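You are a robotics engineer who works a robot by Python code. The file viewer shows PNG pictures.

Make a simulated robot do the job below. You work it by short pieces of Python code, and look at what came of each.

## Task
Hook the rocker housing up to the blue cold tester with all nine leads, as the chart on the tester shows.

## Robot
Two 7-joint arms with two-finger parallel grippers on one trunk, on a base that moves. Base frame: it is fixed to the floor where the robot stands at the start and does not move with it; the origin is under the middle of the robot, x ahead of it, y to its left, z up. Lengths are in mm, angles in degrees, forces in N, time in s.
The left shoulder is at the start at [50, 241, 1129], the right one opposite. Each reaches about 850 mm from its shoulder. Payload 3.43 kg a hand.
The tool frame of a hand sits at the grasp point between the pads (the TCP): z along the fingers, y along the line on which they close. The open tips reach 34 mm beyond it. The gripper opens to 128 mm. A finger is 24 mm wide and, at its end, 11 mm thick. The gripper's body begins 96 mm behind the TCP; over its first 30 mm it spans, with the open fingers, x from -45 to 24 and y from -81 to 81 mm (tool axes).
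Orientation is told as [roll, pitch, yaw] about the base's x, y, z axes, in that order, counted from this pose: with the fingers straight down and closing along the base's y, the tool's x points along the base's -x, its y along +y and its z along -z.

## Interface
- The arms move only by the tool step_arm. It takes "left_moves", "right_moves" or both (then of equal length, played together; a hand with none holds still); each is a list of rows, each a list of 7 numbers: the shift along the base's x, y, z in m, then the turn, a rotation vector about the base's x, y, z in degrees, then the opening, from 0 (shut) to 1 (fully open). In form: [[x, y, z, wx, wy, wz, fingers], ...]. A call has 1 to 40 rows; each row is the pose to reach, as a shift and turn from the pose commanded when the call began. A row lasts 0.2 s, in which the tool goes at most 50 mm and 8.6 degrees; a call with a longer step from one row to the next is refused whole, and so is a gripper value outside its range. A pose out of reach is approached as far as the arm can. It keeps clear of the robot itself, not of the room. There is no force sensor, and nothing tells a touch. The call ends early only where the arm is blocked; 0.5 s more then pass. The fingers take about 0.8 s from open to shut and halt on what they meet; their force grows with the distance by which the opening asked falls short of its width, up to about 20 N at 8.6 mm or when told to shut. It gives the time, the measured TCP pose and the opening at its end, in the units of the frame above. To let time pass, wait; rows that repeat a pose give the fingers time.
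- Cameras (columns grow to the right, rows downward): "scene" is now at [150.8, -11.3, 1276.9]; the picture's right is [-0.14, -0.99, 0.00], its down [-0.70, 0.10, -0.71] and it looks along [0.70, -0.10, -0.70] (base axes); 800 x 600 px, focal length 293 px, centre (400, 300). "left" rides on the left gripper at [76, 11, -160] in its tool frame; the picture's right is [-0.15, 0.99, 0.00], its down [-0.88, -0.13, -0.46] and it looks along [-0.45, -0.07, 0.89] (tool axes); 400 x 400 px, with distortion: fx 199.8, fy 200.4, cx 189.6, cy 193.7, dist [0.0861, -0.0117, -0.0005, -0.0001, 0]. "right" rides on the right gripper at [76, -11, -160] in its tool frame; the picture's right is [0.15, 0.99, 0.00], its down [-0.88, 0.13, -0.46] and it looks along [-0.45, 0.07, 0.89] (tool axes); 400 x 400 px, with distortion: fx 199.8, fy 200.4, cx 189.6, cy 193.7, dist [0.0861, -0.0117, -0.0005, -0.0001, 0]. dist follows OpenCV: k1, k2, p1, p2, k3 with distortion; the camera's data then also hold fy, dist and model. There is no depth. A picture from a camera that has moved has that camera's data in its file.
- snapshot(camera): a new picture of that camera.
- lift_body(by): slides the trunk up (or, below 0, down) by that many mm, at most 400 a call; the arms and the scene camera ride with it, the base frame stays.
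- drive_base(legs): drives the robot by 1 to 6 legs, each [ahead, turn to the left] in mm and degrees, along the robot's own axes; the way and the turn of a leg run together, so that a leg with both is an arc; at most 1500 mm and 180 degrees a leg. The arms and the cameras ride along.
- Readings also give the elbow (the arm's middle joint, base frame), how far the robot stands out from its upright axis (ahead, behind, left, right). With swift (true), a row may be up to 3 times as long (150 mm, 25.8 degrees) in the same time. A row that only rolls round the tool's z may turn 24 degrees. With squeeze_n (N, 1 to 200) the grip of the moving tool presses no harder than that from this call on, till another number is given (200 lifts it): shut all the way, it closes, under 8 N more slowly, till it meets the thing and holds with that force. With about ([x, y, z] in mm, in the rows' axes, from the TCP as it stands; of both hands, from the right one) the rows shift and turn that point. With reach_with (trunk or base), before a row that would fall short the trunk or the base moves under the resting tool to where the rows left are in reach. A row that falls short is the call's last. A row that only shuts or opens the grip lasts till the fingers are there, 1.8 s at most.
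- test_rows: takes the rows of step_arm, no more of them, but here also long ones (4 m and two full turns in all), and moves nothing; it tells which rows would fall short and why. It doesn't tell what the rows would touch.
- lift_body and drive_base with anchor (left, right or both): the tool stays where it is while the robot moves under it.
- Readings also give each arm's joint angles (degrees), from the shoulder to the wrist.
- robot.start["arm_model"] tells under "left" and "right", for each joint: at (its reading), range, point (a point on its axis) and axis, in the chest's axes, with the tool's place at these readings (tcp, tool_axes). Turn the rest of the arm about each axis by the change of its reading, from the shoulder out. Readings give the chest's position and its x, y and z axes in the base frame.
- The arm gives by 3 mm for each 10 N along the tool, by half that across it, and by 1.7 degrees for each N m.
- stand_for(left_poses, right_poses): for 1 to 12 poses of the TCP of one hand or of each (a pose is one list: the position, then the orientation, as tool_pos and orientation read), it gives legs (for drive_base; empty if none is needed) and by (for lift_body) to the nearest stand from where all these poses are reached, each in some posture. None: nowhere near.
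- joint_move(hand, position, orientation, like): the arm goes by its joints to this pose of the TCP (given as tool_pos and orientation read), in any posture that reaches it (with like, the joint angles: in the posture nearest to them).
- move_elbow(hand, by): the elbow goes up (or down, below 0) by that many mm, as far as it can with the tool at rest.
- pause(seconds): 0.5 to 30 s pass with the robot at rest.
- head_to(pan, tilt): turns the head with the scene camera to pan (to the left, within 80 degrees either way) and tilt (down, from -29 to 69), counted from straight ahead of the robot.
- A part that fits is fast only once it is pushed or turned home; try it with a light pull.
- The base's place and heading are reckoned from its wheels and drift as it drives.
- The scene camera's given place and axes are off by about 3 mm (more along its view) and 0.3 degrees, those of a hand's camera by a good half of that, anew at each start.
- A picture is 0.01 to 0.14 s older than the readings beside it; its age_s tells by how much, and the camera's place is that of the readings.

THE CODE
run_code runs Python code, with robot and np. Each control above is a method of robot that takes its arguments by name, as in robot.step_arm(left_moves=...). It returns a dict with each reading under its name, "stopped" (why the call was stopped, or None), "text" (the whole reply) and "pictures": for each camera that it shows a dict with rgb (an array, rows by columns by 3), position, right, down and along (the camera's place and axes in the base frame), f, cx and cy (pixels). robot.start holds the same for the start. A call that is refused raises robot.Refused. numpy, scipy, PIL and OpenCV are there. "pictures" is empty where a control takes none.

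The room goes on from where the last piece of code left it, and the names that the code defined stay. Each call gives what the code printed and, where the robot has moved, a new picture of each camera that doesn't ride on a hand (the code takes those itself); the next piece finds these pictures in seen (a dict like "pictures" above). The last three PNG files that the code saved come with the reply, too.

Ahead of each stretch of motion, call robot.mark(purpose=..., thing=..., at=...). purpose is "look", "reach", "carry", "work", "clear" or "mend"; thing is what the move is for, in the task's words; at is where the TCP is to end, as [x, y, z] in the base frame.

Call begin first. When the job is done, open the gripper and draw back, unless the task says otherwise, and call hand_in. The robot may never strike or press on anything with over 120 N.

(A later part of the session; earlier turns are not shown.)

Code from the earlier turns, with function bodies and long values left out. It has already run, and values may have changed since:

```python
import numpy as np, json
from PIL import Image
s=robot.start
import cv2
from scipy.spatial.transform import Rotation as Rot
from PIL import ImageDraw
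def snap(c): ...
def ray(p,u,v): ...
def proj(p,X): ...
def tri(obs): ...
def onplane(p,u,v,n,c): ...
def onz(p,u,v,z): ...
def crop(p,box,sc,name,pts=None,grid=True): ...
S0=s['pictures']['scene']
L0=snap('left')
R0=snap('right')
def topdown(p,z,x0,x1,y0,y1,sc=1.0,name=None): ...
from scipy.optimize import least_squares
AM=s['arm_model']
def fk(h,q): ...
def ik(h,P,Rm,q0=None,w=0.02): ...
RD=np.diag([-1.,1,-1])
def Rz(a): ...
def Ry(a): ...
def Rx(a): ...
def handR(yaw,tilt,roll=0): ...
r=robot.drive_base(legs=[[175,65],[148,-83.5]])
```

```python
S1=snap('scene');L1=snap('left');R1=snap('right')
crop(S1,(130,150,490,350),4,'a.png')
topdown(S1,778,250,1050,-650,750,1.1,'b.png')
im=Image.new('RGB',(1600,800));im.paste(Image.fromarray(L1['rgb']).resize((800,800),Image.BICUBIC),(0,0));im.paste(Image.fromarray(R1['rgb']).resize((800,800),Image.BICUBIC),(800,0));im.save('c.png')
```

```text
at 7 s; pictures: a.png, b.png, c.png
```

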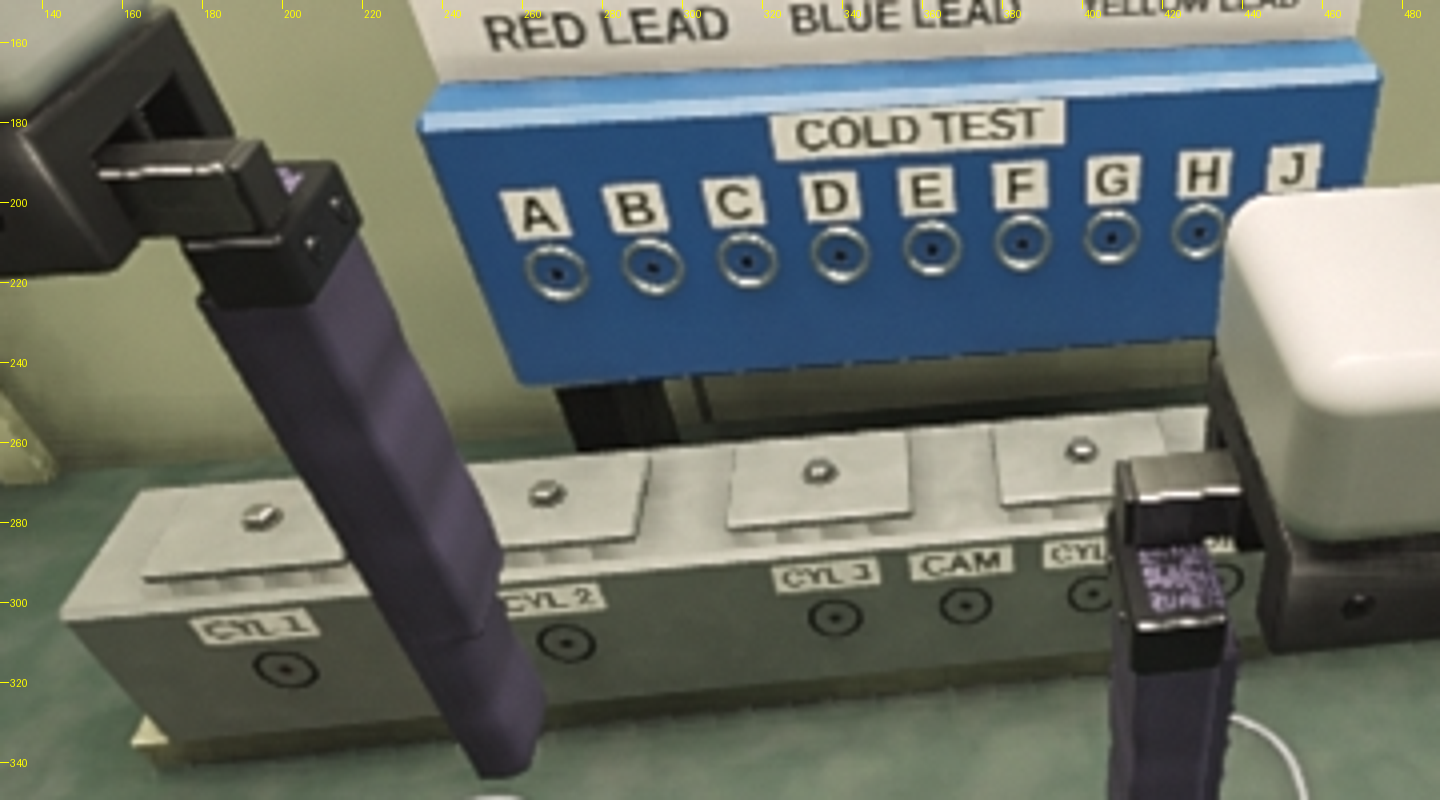

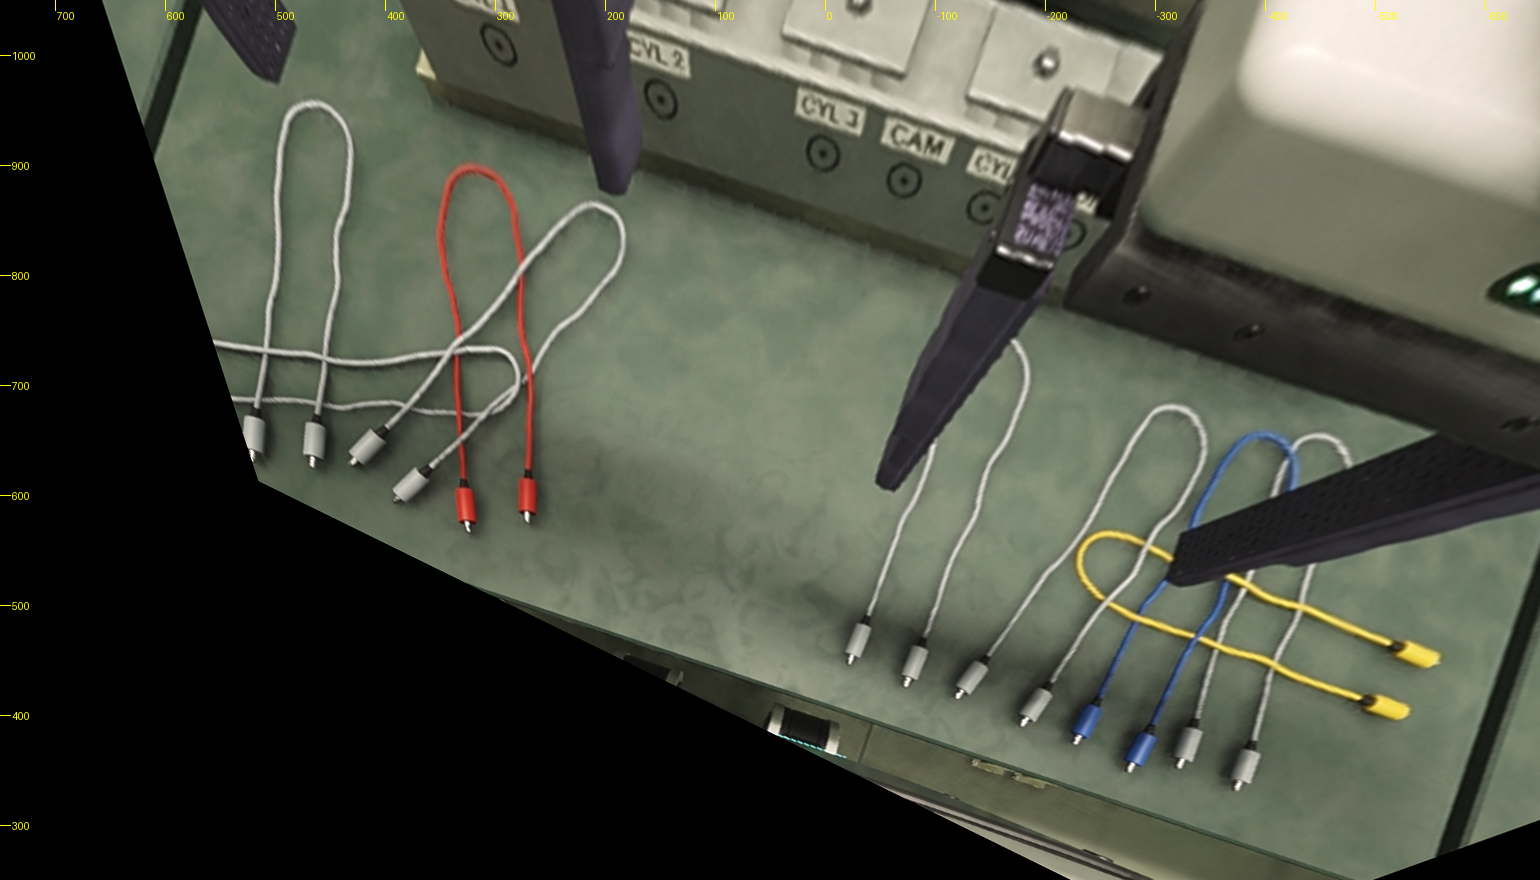

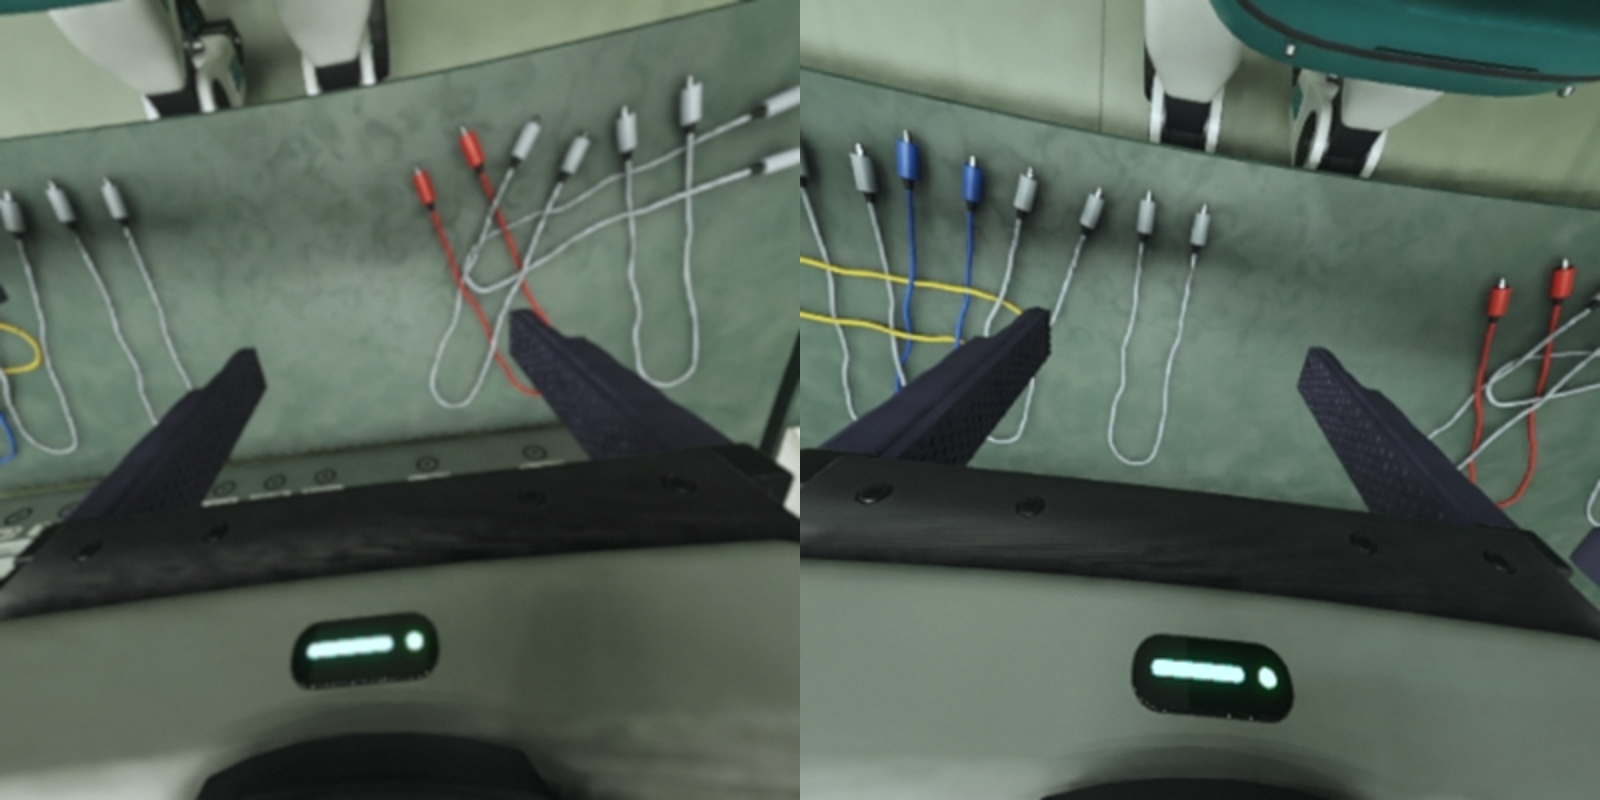

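```python
from scipy import ndimage as ndi
def gray(p): return p['rgb'].astype(float).mean(2)
def dot(p,u,v,r=2.2,sr=2):
    g=gray(p);gs=ndi.gaussian_filter(g,0.7)
    u0,v0=int(round(u)),int(round(v));w=gs[v0-sr:v0+sr+1,u0-sr:u0+sr+1];j,i=np.unravel_index(w.argmin(),w.shape);u0+=i-sr;v0+=j-sr
    R=int(np.ceil(r))+1;V,U=np.mgrid[v0-R:v0+R+1,u0-R:u0+R+1];m=(U-u0)**2+(V-v0)**2<=(r+.5)**2
    z=g[V[m],U[m]]
    f=lambda x:x[3]-x[4]*np.exp(-((U[m]-x[0])**2+(V[m]-x[1])**2)/(2*x[2]**2))-z
    x=least_squares(f,[u0,v0,1.,z.max(),z.max()-z.min()]).x
    return x[:2]
t0={k:(220+x/5-.5,110+y/5-.5) for k,(x,y) in dict(A=(497,260),B=(579,265),C=(662,270),D=(746,276),E=(831,282),F=(917,289),G=(1005,295),H=(1095,301),J=(1186,308),c1=(216,579),c2=(442,604),c3=(677,628),cam=(799,641),c4=(923,654),oil=(1050,667)).items()}
t1={k:(130+x/4-.5,150+y/4-.5) for k,(x,y) in dict(A=(557,274),B=(653,268),C=(747,262),D=(841,256),E=(932,249),F=(1022,244),G=(1111,238),H=(1199,232),c1=(286,669),c2=(566,643),c3=(835,618),cam=(965,606),c4=(1093,594)).items()}
d0={k:dot(S0,*v,sr=1) for k,v in t0.items()};d1={k:dot(S1,*v,sr=1) for k,v in t1.items()}
SK={}
for k in d1:
    X,e=tri([(S0,*d0[k]),(S1,*d1[k])]);SK[k]=X;print(k,X,e)
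for ks in ('ABCDEFGH',['c1','c2','c3','cam','c4']):
    P=np.array([SK[k] for k in ks]);a=np.polyfit(P[:,1],P[:,0],1);print(np.degrees(np.arctan(a[0])),np.linalg.norm(np.diff(P,axis=0),axis=1))
print(tri([(S0,213.8,335.3),(S1,179.5,533)]),tri([(S1,179.5,533),(L1,471/2-.5,149/2-.5),(R1,763/2-.5,283/2-.5)]))
print(tri([(S0,500.5,386),(S1,595,471.5)]),tri([(S1,595,471.5),(R1,172/2-.5,183/2-.5)]))
crop(S1,(430,440,710,520),5,'a.png');crop(S1,(0,400,260,590),5.5,'b.png');crop(S1,(490,300,710,440),6,'c.png')
```

```text
A [973.527  86.921 994.193] [array([-0.2,  0.2]), array([ 0.2, -0.3])]
B [957.059  44.747 995.222] [array([-0.2,  0.2]), array([ 0.2, -0.4])]
C [943.049   2.605 995.474] [array([-0.2,  0.3]), array([ 0.2, -0.5])]
D [927.42  -39.322 996.126] [array([-0.2,  0.2]), array([ 0.2, -0.4])]
E [914.741 -81.982 995.271] [array([-0.1,  0.2]), array([ 0.1, -0.3])]
F [ 901.078 -124.386  994.674] [array([-0.1,  0.1]), array([ 0.1, -0.2])]
G [ 885.401 -165.891  995.757] [array([-0.1,  0.2]), array([ 0.1, -0.3])]
H [ 873.286 -209.22   994.479] [array([-0.1,  0.1]), array([ 0.1, -0.2])]
c1 [918.288 264.886 853.209] [array([-0.1,  0. ]), array([ 0.2, -0.1])]
c2 [878.718 139.857 851.105] [array([-0.2,  0.1]), array([ 0.2, -0.2])]
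c3 [839.211  13.802 848.91 ] [array([-0.1,  0.1]), array([ 0.1, -0.2])]
cam [817.94  -49.431 849.031] [array([-0.1,  0.1]), array([ 0.1, -0.2])]
c4 [ 797.609 -112.956  848.082] [array([-0.1,  0.1]), array([ 0.1, -0.2])]
18.65534206518505 [45.287 44.41  44.751 44.513 44.555 44.38  45.008]
17.70519522132396 [131.158 132.119  66.715  66.706]
(array([582.348, 317.583, 796.566]), [array([ 0.4, -0.1]), array([-0.7,  0.5])]) (array([584.762, 319.482, 789.586]), [array([0.6, 0. ]), array([0.1, 0. ]), array([0.3, 0. ])])
(array([ 394.548, -232.472,  786.113]), [array([ 0.3, -0.2]), array([-0.2,  0.4])]) (array([ 394.372, -235.693,  782.401]), [array([0.2, 0.2]), array([0.1, 0.2])])
at 7 s; pictures: a.png, b.png, c.png
```

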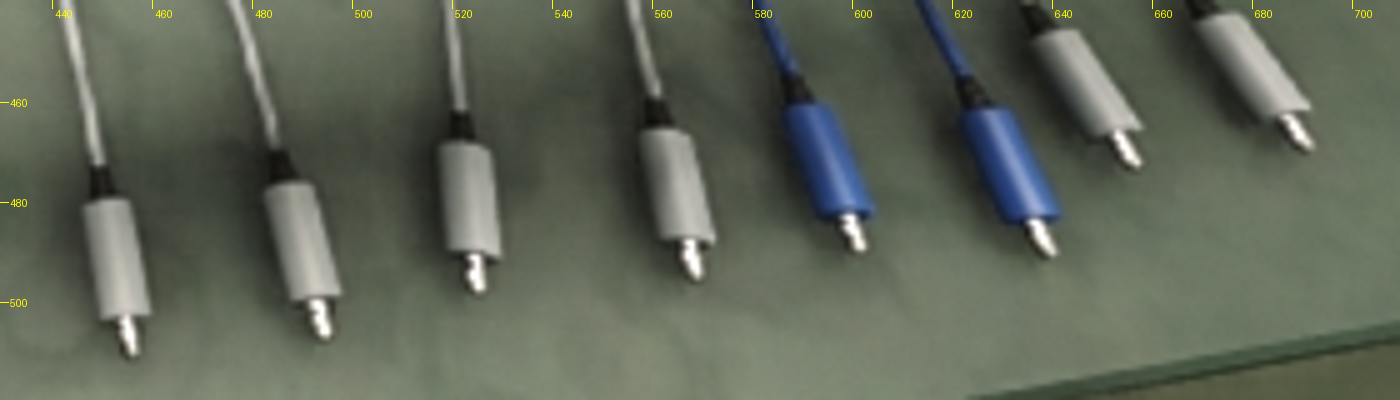

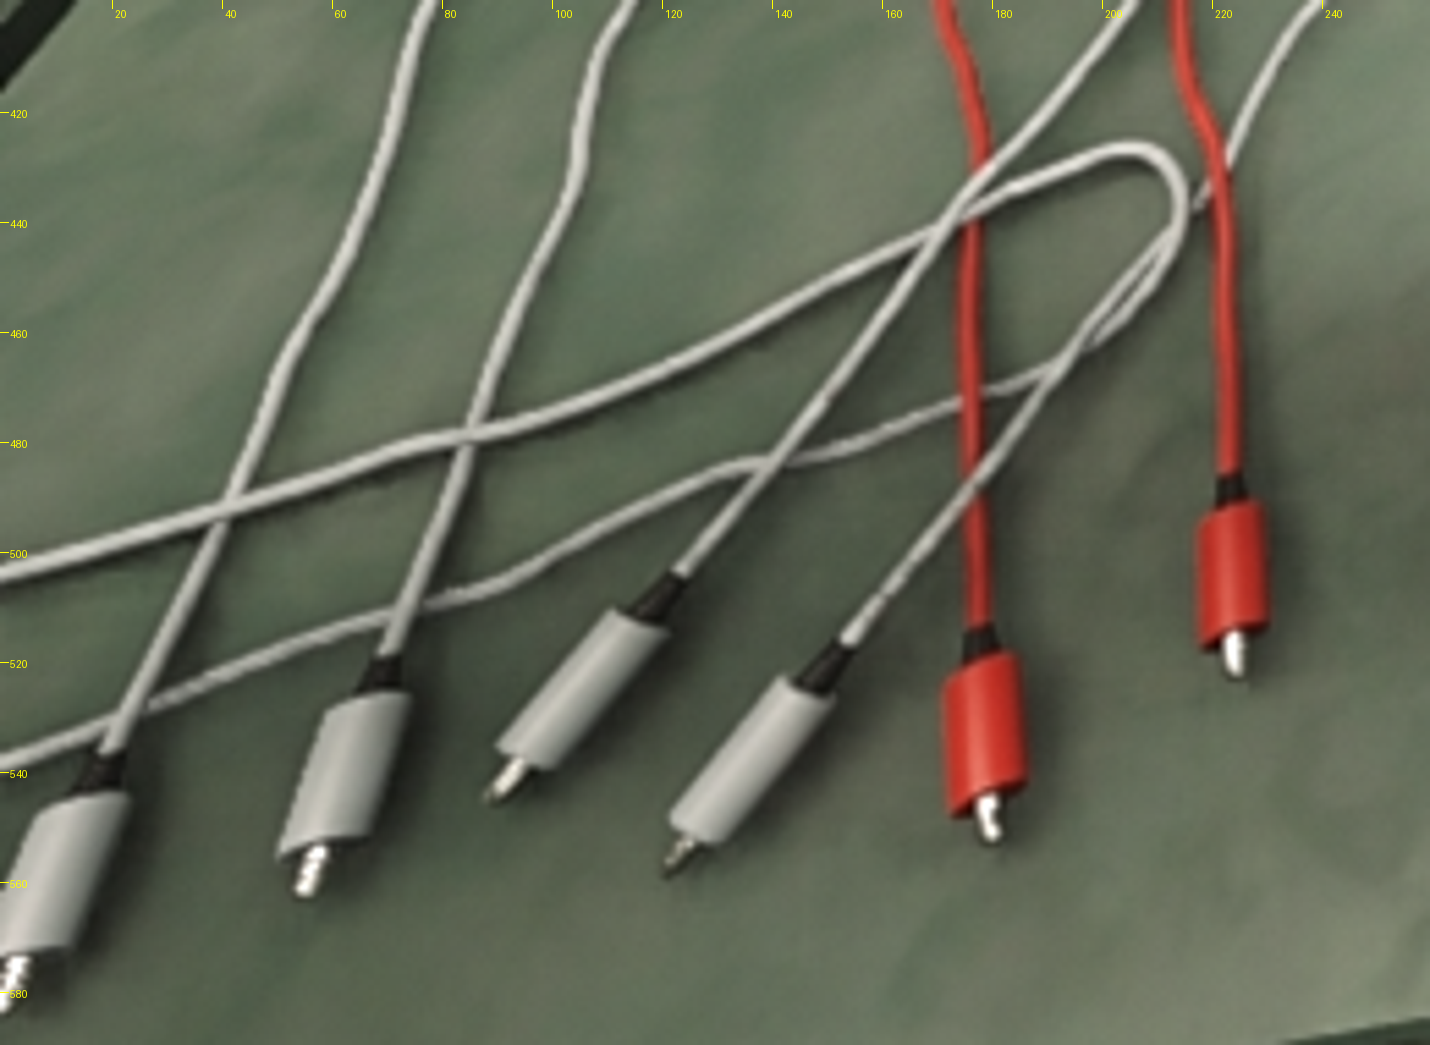

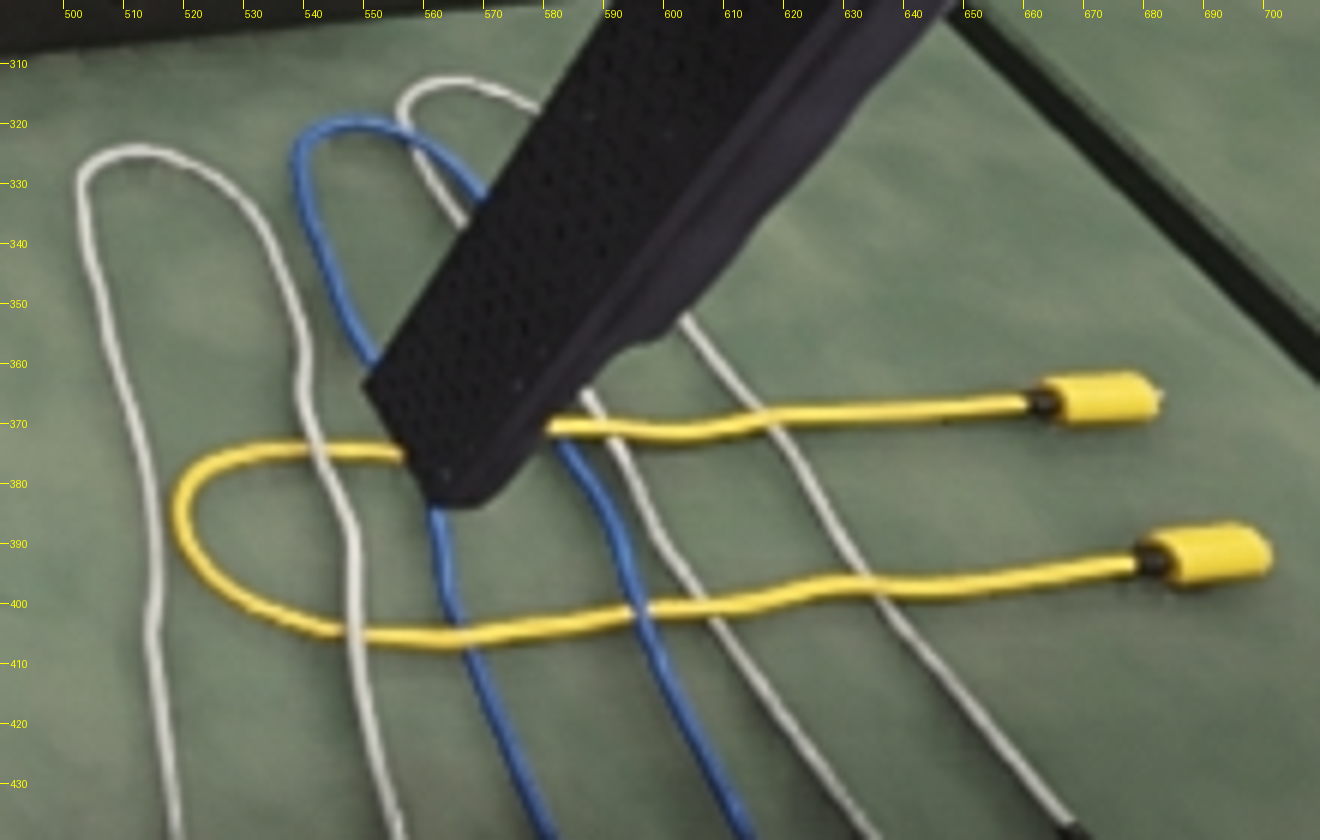

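```python
P=np.array([onz(S1,*d1[k],995) for k in 'ABCDEFGH']);print(np.degrees(np.arctan(np.polyfit(P[:,1],P[:,0],1)[0])),np.linalg.norm(np.diff(P,axis=0),axis=1))
P=np.array([onz(S1,*d1[k],850) for k in ['c1','c2','c3','cam','c4']]);print(np.degrees(np.arctan(np.polyfit(P[:,1],P[:,0],1)[0])),np.linalg.norm(np.diff(P,axis=0),axis=1))
print(r['pictures'].keys())
def Rori(o): return Rot.from_euler('xyz',o,degrees=True).as_matrix()@RD
ST=r
def pose(h,st=None):
    st=st or ST
    return np.array(st[h+'_tool_pos'],float),Rori(st[h+'_orientation'])
ims=[]
for h,c,box in [('right',S1,(530,330,600,400)),('right',S1,(390,350,460,420)),('left',S1,(220,290,290,360)),('left',S1,(50,310,120,380)),('right',R1,(85,135,155,205)),('right',R1,(230,155,300,225))]:
    p,R=pose(h);pts=[p+R@[x,y,z] for x in(-12,12) for y in(-75,-64,64,75) for z in (34,)]+[p+R@[x,y,0] for x in(-12,12) for y in(-64,64)]
    ims.append(crop(c,box,7,None,proj(c,pts)))
def sheet(ims,name,nc=3):
    w=max(i.width for i in ims);hh=max(i.height for i in ims);im=Image.new('RGB',(w*min(nc,len(ims)),hh*((len(ims)+nc-1)//nc)))
    for k,i in enumerate(ims): im.paste(i,((k%nc)*w,(k//nc)*hh))
    im.save(name)
sheet(ims,'a.png')
```

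```text
18.51304013213203 [44.529 44.288 44.701 44.715 44.512 44.461 44.541]
18.483563674048174 [133.059 132.827  66.5    66.397]
dict_keys([])
at 7 s; pictures: a.png
```

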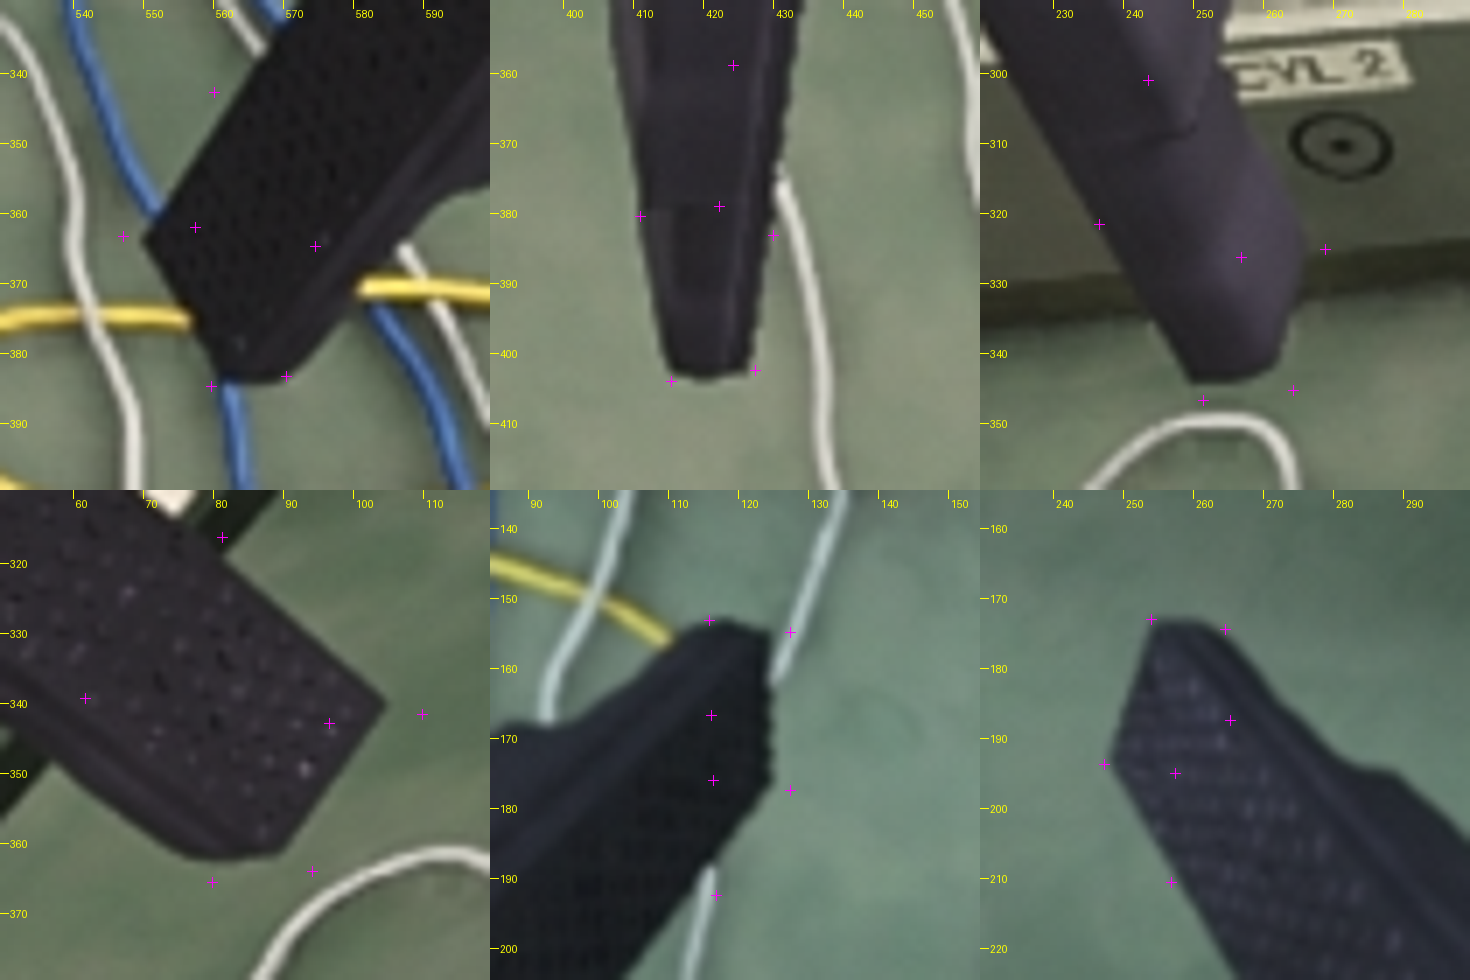

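```python
YAW=-18.5;RB=Rz(YAW)
def B2W(p): return np.array(p,float)@RB.T
def W2B(p): return np.array(p,float)@RB
def camB(p):
    q=dict(p)
    for k in('position','right','down','along'): q[k]=W2B(p[k])
    return q
def snapB(c):
    global ST
    r=robot.snapshot(camera=c);ST=r
    q=camB(r['pictures'][c]);q['st']={k:v for k,v in r.items() if k not in('pictures','text')};q['name']=c
    return q
S1=snapB('scene');L1=snapB('left');R1=snapB('right')
def poseB(h,st=None):
    p,R=pose(h,st);return W2B(p),RB.T@R
for h,c in(('left',L1),('right',R1)):
    p,R=poseB(h,c['st']);print(h,p,R.T@(c['position']-p),R.T@c['right'],R.T@c['down'],R.T@c['along'])
print(S1['position'],W2B(ST['chest position']))
for k in SK:print(k,W2B(SK[k]))
ims=[topdown(c,783,420,500,-180,150,4.6) for c in (S1,R1,L1)]
sheet(ims,'a.png',1)
topdown(S1,780,380,820,-420,850,1.25,'b.png');
```

```text
Traceback (most recent call last):
  File "code9", line 18, in <module>
    p,R=poseB(h,c['st']);print(h,p,R.T@(c['position']-p),R.T@c['right'],R.T@c['down'],R.T@c['along'])
        ~~~~~^^^^^^^^^^^
  File "code9", line 16, in poseB
    p,R=pose(h,st);return W2B(p),RB.T@R
        ~~~~^^^^^^
  File "code8", line 9, in pose
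    return np.array(st[h+'_tool_pos'],float),Rori(st[h+'_orientation'])
                    ~~^^^^^^^^^^^^^^^
KeyError: 'left_tool_pos'
at 7 s; pictures: none, as the robot has not moved
```

```python
print(ST.keys(), ST['text'])
ST=r if 'left_tool_pos' in r else None
def snapB(c):
    q=camB(robot.snapshot(camera=c)['pictures'][c]);q['st']=ST;q['name']=c
    return q
S1=snapB('scene');L1=snapB('left');R1=snapB('right')
for h,c in(('left',L1),('right',R1)):
    p,R=poseB(h,c['st']);print(h,p,R.T@(c['position']-p),R.T@c['right'],R.T@c['down'],R.T@c['along'])
for h,c in(('left',L0),('right',R0)):
    p,R=pose(h,s);print(h,p,R.T@(c['position']-p),R.T@c['right'],R.T@c['down'],R.T@c['along'])
print(S1['position'],W2B(ST['chest position']))
for k in SK:print(k,W2B(SK[k]))
ims=[topdown(c,783,420,500,-180,150,4.6) for c in (S1,R1,L1)]
sheet(ims,'a.png',1)
topdown(S1,780,380,820,-420,850,1.25,'b.png');
```

```text
dict_keys(['stopped', 'text', 'taken', 'pictures']) taken
left [ 541.135  385.211 1097.4  ] [  76.22    11.895 -160.279] [-0.149  0.989  0.001] [-0.88  -0.133 -0.455] [-0.45  -0.069  0.89 ]
right [ 488.515  105.669 1057.9  ] [  77.205  -12.555 -158.965] [ 0.148  0.989 -0.001] [-0.879  0.131 -0.458] [-0.453  0.069  0.889]
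left [ 335.5  160.7 1098.4] [  74.5   11.7 -158.7] [-0.146  0.989  0.002] [-0.881 -0.13  -0.454] [-0.449 -0.068  0.891]
right [ 281.3 -118.  1057.6] [  76.058  -12.552 -160.79 ] [0.148 0.989 0.   ] [-0.881  0.132 -0.455] [-0.45   0.067  0.89 ]
[ 356.687  210.665 1276.9  ] [ 206.75   222.606 1129.3  ]
A [895.639 391.334 994.193]
B [893.403 346.114 995.222]
C [893.489 301.705 995.474]
D [891.972 256.985 996.126]
E [893.484 212.506 995.271]
F [893.981 167.958 994.674]
G [892.285 123.623 995.757]
H [894.545  78.69  994.479]
c1 [786.784 542.575 853.209]
c2 [788.932 411.451 851.105]
c3 [791.464 279.375 848.91 ]
cam [791.356 212.66  849.031]
c4 [792.233 145.966 848.082]
at 7 s; pictures: a.png, b.png
```

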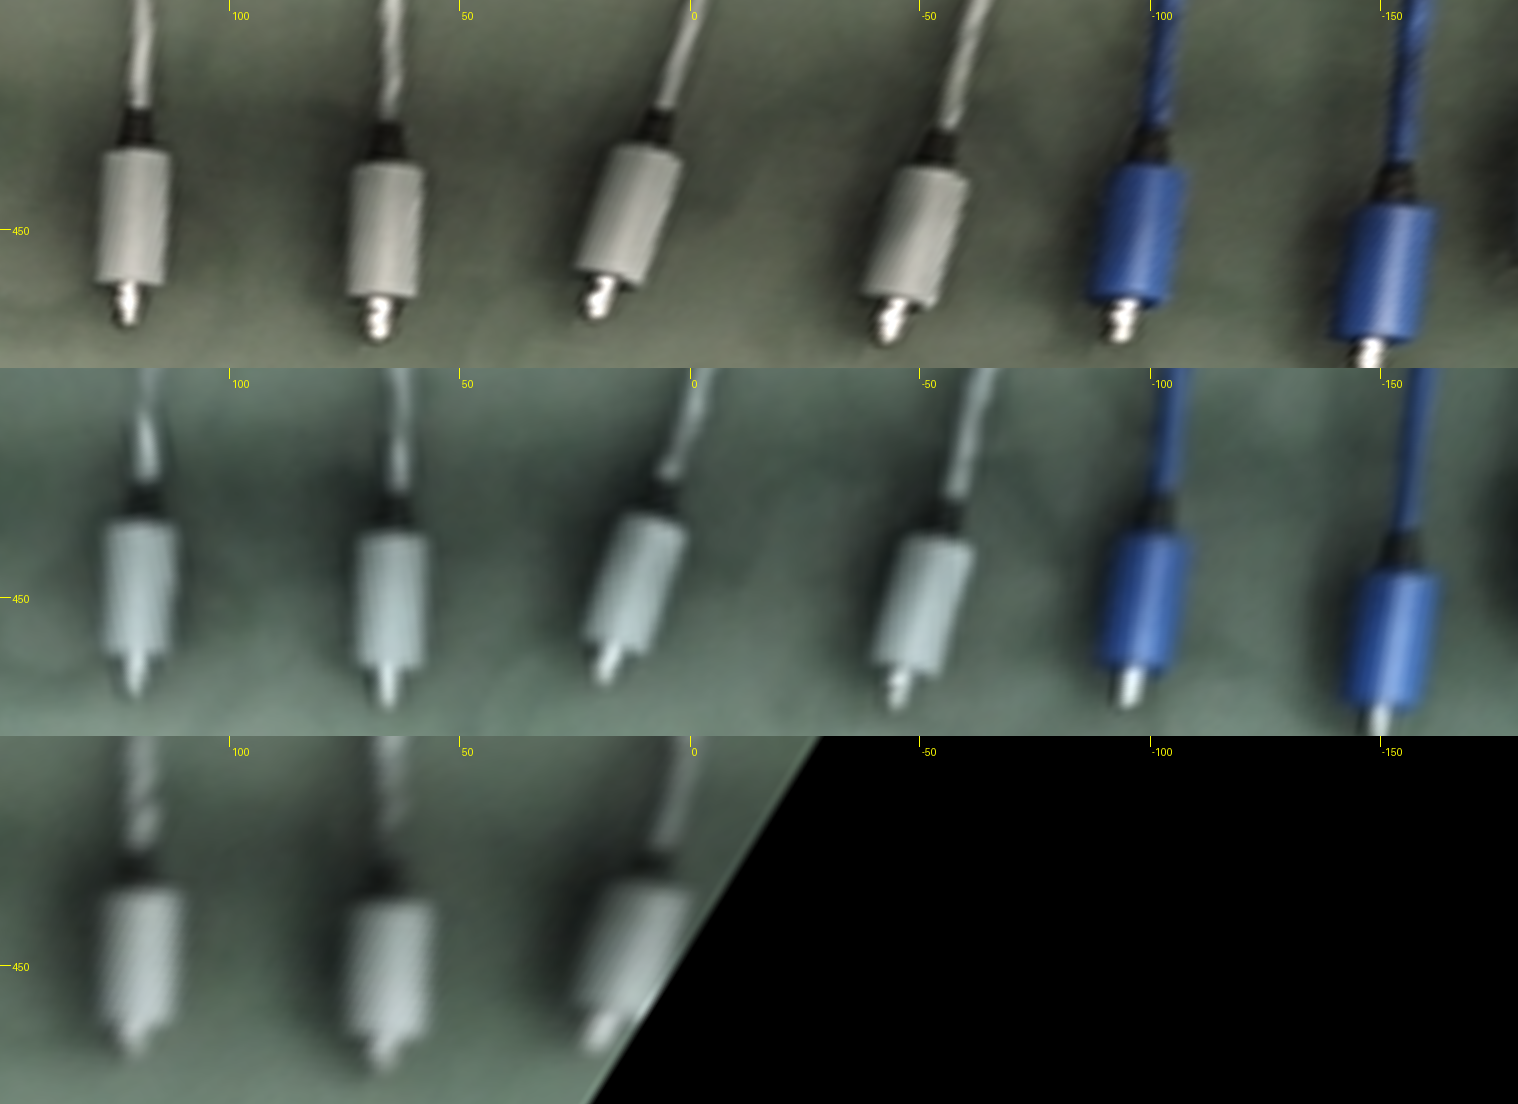

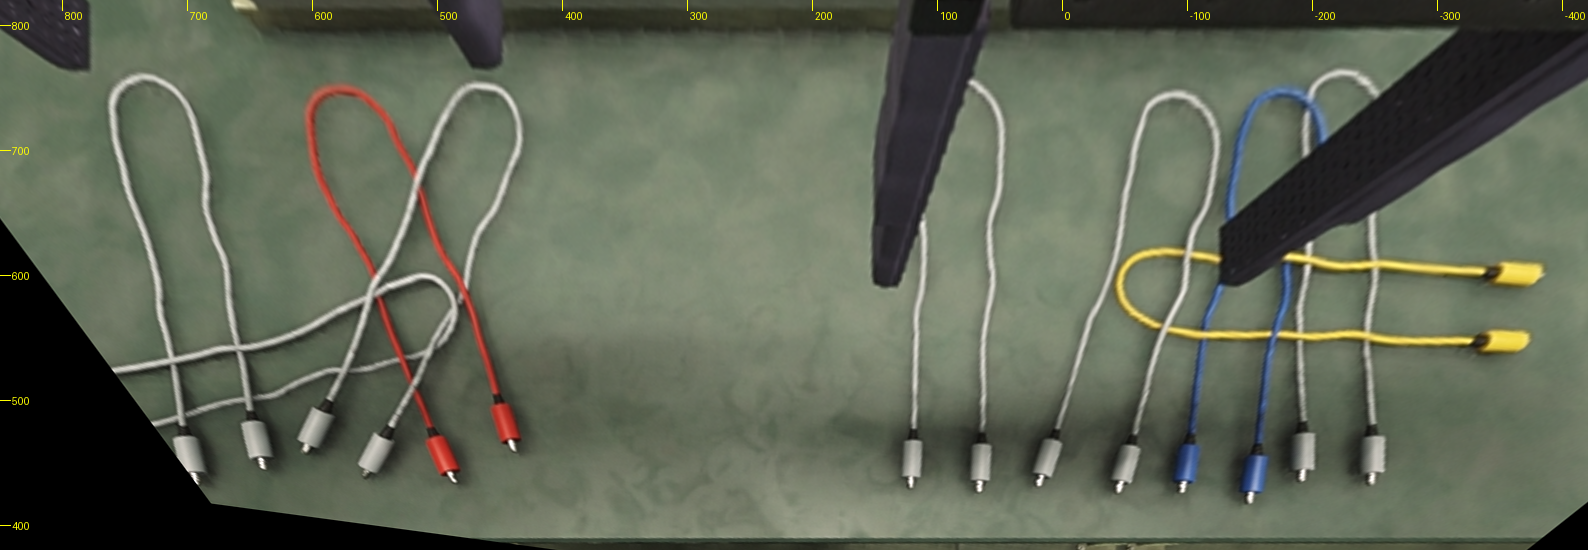

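```python
S0B=camB(S0)
for n,a,b in [('tester top front',(300.3,130.5),(234.5,181.5)),('chart base',(305.1,123.9),(239.8,170.5)),('tester bottom',(310.8,183),(259.5,245)),('housing top front',(231,207),(144.5,303.5)),('housing top back',(247.5,192),(165,272)),('bolt',(357,205.5),(334.3,267))]:
    print(n,tri([(S0B,*a),(S1,*b)])[0])
CH=W2B(ST['chest position']);RC=RB.T@np.array(ST['chest axes']).T
def ikB(h,P,Rm,q0=None,w=0.02,dz=0): return ik(h,RC.T@(P-CH-[0,0,dz]),RC.T@Rm,q0,w)
for tilt in (20,25):
  print('tilt',tilt)
  for h,name,n,t,z,yaw,roll in [('left','A',878,391,995,0,0),('left','E',878,212,995,0,0),('left','G',878,123,995,0,0),('left','G',878,123,995,0,-20),('right','B',878,346,995,0,0),('right','B',878,346,995,0,25),('right','D',878,257,995,0,0),('right','F',878,168,995,0,0),('left','rail',776,-53,850,0,-30),('left','rail',776,-53,850,0,-45),('left','rail',776,13,850,0,-30),('right','cam',776,212,850,0,0),('left','p',480,447,783,-165,0),('left','p',478,597,783,-210,0),('left','p',460,548,783,-210,0),('left','p',470,645,783,-170,0),('left','p',510,810,783,100,0),('left','p',452,120,783,-182,0),('right','p',480,447,783,-165,0),('right','p',452,120,783,-182,0)]:
    Rm=handR(yaw,tilt,roll);P=np.array([n,t,z])-Rm[:,2]*33
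    q=np.array(AM[h]['at'])
    for f in np.linspace(0,1,5)[1:]:
        q,e=ikB(h,P,handR(yaw*f,tilt,roll),q)
    print(h,name,t,yaw,roll,np.round(q),round(e,1))
```

```text
tester top front [ 903.82   430.327 1063.047]
chart base [ 920.277  421.474 1074.605]
tester bottom [897.558 428.825 934.26 ]
housing top front [786.    616.896 901.18 ]
housing top back [868.804 614.517 906.074]
bolt [831.319 278.496 913.762]
tilt 20
left A 391 0 0 [ 108.   21. -100.   60.   94.  -79.   38.] 0.0
left E 212 0 0 [ 106.  -11. -103.   30.   98.  -81.   40.] 0.0
left G 123 0 0 [102. -20. -90.  24.  84. -79.  44.] 24.5
left G 123 0 -20 [103. -10. -95.  32. 104. -69.  45.] 0.0
right B 346 0 0 [ 102.  -20.  -90.   26.  -96.   78. -133.] 32.3
right B 346 0 25 [  99.   -9.  -86.   34.  -84.   67. -132.] 0.0
right D 257 0 0 [ 104.  -16.  -96.   21.  -89.   83. -142.] 0.0
right F 168 0 0 [ 104.    5.  -93.   49.  -92.   83. -136.] 0.0
left rail -53 0 -30 [ 82. -20. -90.  45.  74. -51.  74.] 3.8
left rail -53 0 -45 [ 82. -10. -99.  57.  80. -32.  80.] 0.0
left rail 13 0 -30 [  89.   -7. -101.   63.   81.  -46.   80.] 0.0
right cam 212 0 0 [  93.   12.  -99.   83. -106.   76. -106.] 0.0
left p 447 -165 0 [  83.   60. -101.  123.   97.  -82. -105.] 0.0
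left p 597 -210 0 [  97.   73. -117.  123.   87.  -90. -161.] 0.0
left p 548 -210 0 [  94.   67. -115.  128.   88.  -89. -150.] 0.0
left p 645 -170 0 [  99.   85. -117.  112.   95.  -89. -145.] 0.0
left p 810 100 0 [  98.   96. -115.  110.   65.  -83.  118.] 0.0
left p 120 -182 0 [ 81.  -6. -99.  90. 102. -81. -89.] 0.0
right p 447 -165 0 [ 73. -20. -90.  67. -88.  86.  73.] 41.5
right p 120 -182 0 [ 64.  35. -81. 122. -92.  96.  89.] 0.0
tilt 25
left A 391 0 0 [ 108.   25. -100.   69.   89.  -75.   44.] 0.0
left E 212 0 0 [ 108.   -5. -103.   45.   93.  -76.   50.] 0.0
left G 123 0 0 [102. -20. -90.  27.  80. -78.  47.] 13.3
left G 123 0 -20 [103.  -5. -97.  45.  97. -63.  55.] 0.0
right B 346 0 0 [ 102.  -20.  -90.   29. -100.   77. -130.] 21.6
right B 346 0 25 [  99.   -4.  -88.   47.  -91.   63. -122.] 0.0
right D 257 0 0 [ 104.   -8.  -96.   40.  -93.   79. -131.] 0.0
right F 168 0 0 [ 104.   10.  -94.   59.  -96.   80. -129.] 0.0
left rail -53 0 -30 [ 82. -20. -93.  49.  67. -50.  83.] 0.0
left rail -53 0 -45 [ 79.  -9. -96.  62.  61. -34.  95.] 0.0
left rail 13 0 -30 [  88.   -6. -101.   68.   69.  -47.   91.] 0.0
right cam 212 0 0 [  93.   13. -100.   88. -112.   75. -100.] 0.0
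left p 447 -165 0 [  82.   59. -101.  118.  102.  -84. -109.] 0.0
left p 597 -210 0 [  99.   68. -121.  119.   91.  -92. -160.] 0.0
left p 548 -210 0 [  95.   62. -118.  124.   92.  -91. -149.] 0.0
left p 645 -170 0 [ 102.   81. -123.  107.  100.  -90. -147.] 0.0
left p 810 100 0 [ 100.   93. -119.  112.   60.  -86.  124.] 0.0
left p 120 -182 0 [ 79.  -6. -98.  85. 105. -83. -93.] 0.0
right p 447 -165 0 [ 73. -20. -90.  64. -84.  87.  70.] 47.2
right p 120 -182 0 [ 66.  35. -84. 117. -86.  95.  85.] 0.0
at 7 s; pictures: none, as the robot has not moved
```

```python
TILT=22.0;ZT=776.0;ZP=783.0
CMD={};PAR={};LOG=[]
def par2pose(x):
    R=handR(x[3],x[4],x[5]);return np.array(x[:3])-34*R[:,2],R
def sync(h,yaw_hint=0,grip=None):
    p,R=poseB(h);CMD[h]=(p,R)
    M=R@RD
    def f(a): return Rot.from_matrix(handR(*a)@R.T).as_rotvec()
    a=least_squares(f,[yaw_hint,PAR[h][4] if h in PAR else 0,PAR[h][5] if h in PAR else 0]).x
    PAR[h]=np.r_[p+34*R[:,2],a,grip if grip is not None else PAR[h][6]]
for h in('left','right'): sync(h,0,128.)
def W(p,yaw,grip,tilt=TILT,roll=0,v=40,r=40): return dict(x=np.r_[np.array(p,float),yaw,tilt,roll,grip],v=v,r=r)
def mkpath(x0,wps,wmax=8.0,acc=14.):
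    X=[np.array(x0,float)]+[w['x'] for w in wps];wt=np.array([1,1,1,4,4,4,0])
    L=[max(np.linalg.norm((X[i+1]-X[i])*wt),1e-6) for i in range(len(wps))]
    pts=[];vs=[];cur=X[0]
    for i,w in enumerate(wps):
        last=i==len(wps)-1
        a=0 if last else min(w['r']/L[i],0.5);b=0 if last else min(w['r']/L[i+1],0.5)
        e=X[i+1]+(X[i]-X[i+1])*a
        for u in np.linspace(0,1,60)[:-1]: pts.append(cur+(e-cur)*u);vs.append(w['v'])
        if not last:
            n=X[i+1]+(X[i+2]-X[i+1])*b
            for u in np.linspace(0,1,30)[:-1]: pts.append((1-u)**2*e+2*u*(1-u)*X[i+1]+u*u*n);vs.append(w['v']*(1-u)+wps[i+1]['v']*u)
            cur=n
    pts.append(X[-1]);vs.append(wps[-1]['v']);pts=np.array(pts);vs=np.array(vs,float)
    po=[par2pose(x) for x in pts];P=np.array([p for p,_ in po]);Rr=Rot.from_matrix(np.array([R for _,R in po]))
    dp=np.linalg.norm(np.diff(P,axis=0),axis=1);da=np.degrees((Rr[1:]*Rr[:-1].inv()).magnitude())
    ds=np.maximum(np.maximum(dp,da*40/wmax),1e-6)
    v=vs.copy();v[0]=min(v[0],6);v[-1]=min(v[-1],3)
    for i in range(len(ds)): v[i+1]=min(v[i+1],np.sqrt(v[i]**2+2*acc*ds[i]))
    for i in range(len(ds))[::-1]: v[i]=min(v[i],np.sqrt(v[i+1]**2+2*acc*ds[i]))
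    T=np.r_[0,np.cumsum(2*ds/(v[1:]+v[:-1]))];n=max(1,int(np.ceil(T[-1]-1e-6)))
    tt=np.linspace(0,T[-1],n+1)[1:]
    return np.stack([np.interp(tt,T,pts[:,k]) for k in range(7)],1)
def torows(h,xs):
    p0,R0_=CMD[h];rows=[];prev=np.zeros(3)
    for x in xs:
        p,R=par2pose(x);rv=np.degrees(Rot.from_matrix(RB@R@R0_.T@RB.T).as_rotvec());m=np.linalg.norm(rv)
        if m>90 and np.linalg.norm(rv-360*rv/m-prev)<np.linalg.norm(rv-prev): rv=rv-360*rv/m
        prev=rv;rows.append([float(a) for a in np.r_[B2W(p-p0)/1000,rv,np.clip(x[6]/128.,0,1)]])
    return rows
def plan(**k):
    xs={h:(mkpath(PAR[h],w) if isinstance(w,list) else w) for h,w in k.items()}
    n=max(len(x) for x in xs.values())
    return {h:np.vstack([x]+[x[-1:]]*(n-len(x))) for h,x in xs.items()}
def test(**k):
    xs=plan(**k);n=len(next(iter(xs.values())));st=int(np.ceil(n/40))
    r=robot.test_rows(**{h+'_moves':torows(h,x[::-1][::st][::-1]) for h,x in xs.items()});print(n,'rows:',r['text'])
def go(purpose,thing,**k):
    global ST
    xs=plan(**k);h0=next(iter(xs));n=len(xs[h0])
    robot.mark(purpose=purpose,thing=thing,at=[round(float(a),1) for a in B2W(par2pose(xs[h0][-1])[0])])
    nc=int(np.ceil(n/40));ok=True
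    for idx in np.array_split(np.arange(n),nc):
        r=robot.step_arm(**{h+'_moves':torows(h,x[idx]) for h,x in xs.items()});ST={a:b for a,b in r.items() if a!='pictures'}
        for h,x in xs.items(): CMD[h]=par2pose(x[idx[-1]]);PAR[h]=x[idx[-1]].copy()
        if r['stopped']: print('STOPPED',r['text']);ok=False;break
    for h in xs:
        p,R=poseB(h);e=p-CMD[h][0];er=np.degrees(Rot.from_matrix(R@CMD[h][1].T).as_rotvec())
        LOG.append((h,PAR[h].copy(),e,er))
        print(h,n,'rows F',np.round(PAR[h],1),'err',np.round(e,1),np.round(er,1),'grip',ST[h+'_grip_width'],'q',ST[h+'_joint angles'],'chest z',ST['chest position'][2])
    return ok
def PF(yaw,roll=0): return Rz(yaw)@Rx(roll)
AC=2.0;UC=1.8   # plug centre ahead of / above the fingertip centre
def graspF(c,yaw): return np.array(c,float)-PF(yaw)@[AC,0,UC]
def hoverF(c,yaw,d=45): return graspF(c,yaw)-d*handR(yaw,TILT)[:,2]
cR=[453,120.5,ZP];yR=-183
cL=[477,598,ZP];yL=-208
wr=[W(hoverF(cR,yR,110),yR+15,45),W(hoverF(cR,yR),yR,32)]
wl=[W(hoverF(cL,yL,140)+[0,-20,0],yL+20,45),W(hoverF(cL,yL,60),yL,32)]
print(PAR);test(right=wr,left=wl)
```

```text
{'left': array([ 541.134,  385.27 , 1063.4  ,    0.5  ,   -0.   ,    0.1  ,  128.   ]), 'right': array([ 488.456,  105.669, 1023.9  ,    0.3  ,   -0.1  ,    0.   ,  128.   ])}
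29 rows: every row is in reach
at 7 s; pictures: scene
```

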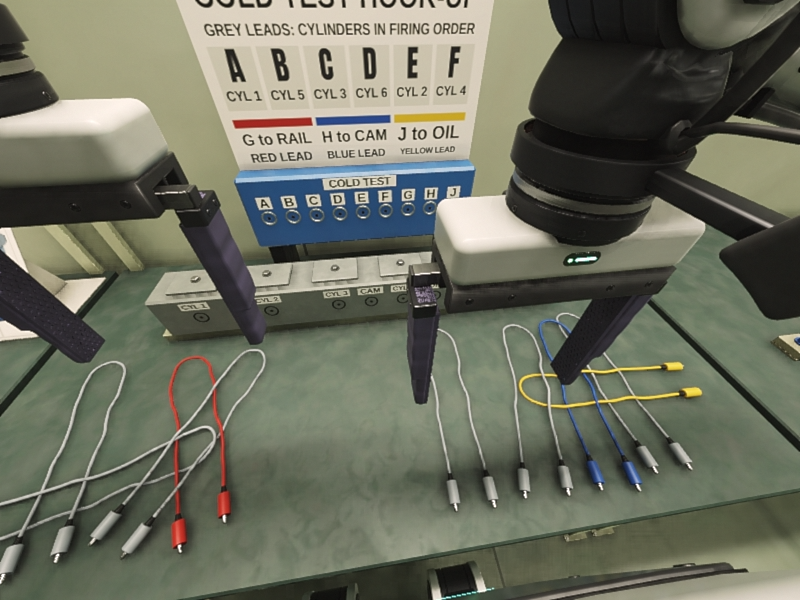

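```python
go('reach','grey lead plug',right=wr,left=wl)
MNT={'right':(np.array([76.4,-12.0,-159.9]),np.array([[0.148,0.989,0],[-0.880,0.1317,-0.456],[-0.451,0.0675,0.890]])),
     'left':(np.array([75.6,11.6,-159.7]),np.array([[-0.148,0.989,0],[-0.880,-0.1317,-0.456],[-0.451,-0.0675,0.890]]))}
PICS=[]
def hc(h):
    q=snapB(h);q['given']={k:q[k] for k in('position','right','down','along')};p,R=CMD[h];q['cmd']=(p.copy(),R.copy());q['par']=PAR[h].copy()
    setcam(q);PICS.append(q);return q
def setcam(q):
    p,R=q['cmd'];m,A=MNT[q['name']];U,_,Vt=np.linalg.svd(A);A=U@Vt
    q['position']=p+R@m;q['right'],q['down'],q['along']=(A@R.T)
def big(p,sc=2.5): return Image.fromarray(p['rgb']).resize((int(p['rgb'].shape[1]*sc),int(p['rgb'].shape[0]*sc)),Image.BICUBIC)
S2=snapB('scene');R2=hc('right');L2=hc('left')
for c in(R2,L2):print(c['position'],c['given']['position'])
sheet([big(L2,2),big(R2,2)],'a.png')
sheet([topdown(c,783,425,495,40,150,7) for c in (S1,R2)]+[topdown(c,783,440,510,520,630,7) for c in (S1,L2)],'b.png',2)
```

```text
right 29 rows F [ 471.8  119.5  822.9 -183.    22.     0.    32. ] err [-2.7  0.1  1.1] [-0.2  0.2 -0.1] grip 32.4 q [106.1, 29.7, -118.3, 118.4, -62.8, 68.7, 78.7] chest z 1128.0
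left 29 rows F [ 498.6  586.5  836.8 -208.    22.     0.    32. ] err [0.9 1.1 0.4] [-0.  -0.1 -0.4] grip 36.1 q [80.1, 70.5, -86.4, 118.9, 91.9, -107.1, -159.4] chest z 1128.0
[615.736 123.988 974.084] [613.88  123.046 974.7  ]
[619.124 509.294 988.106] [620.05 510.21 987.5 ]
at 14 s; pictures: scene, a.png, b.png
```

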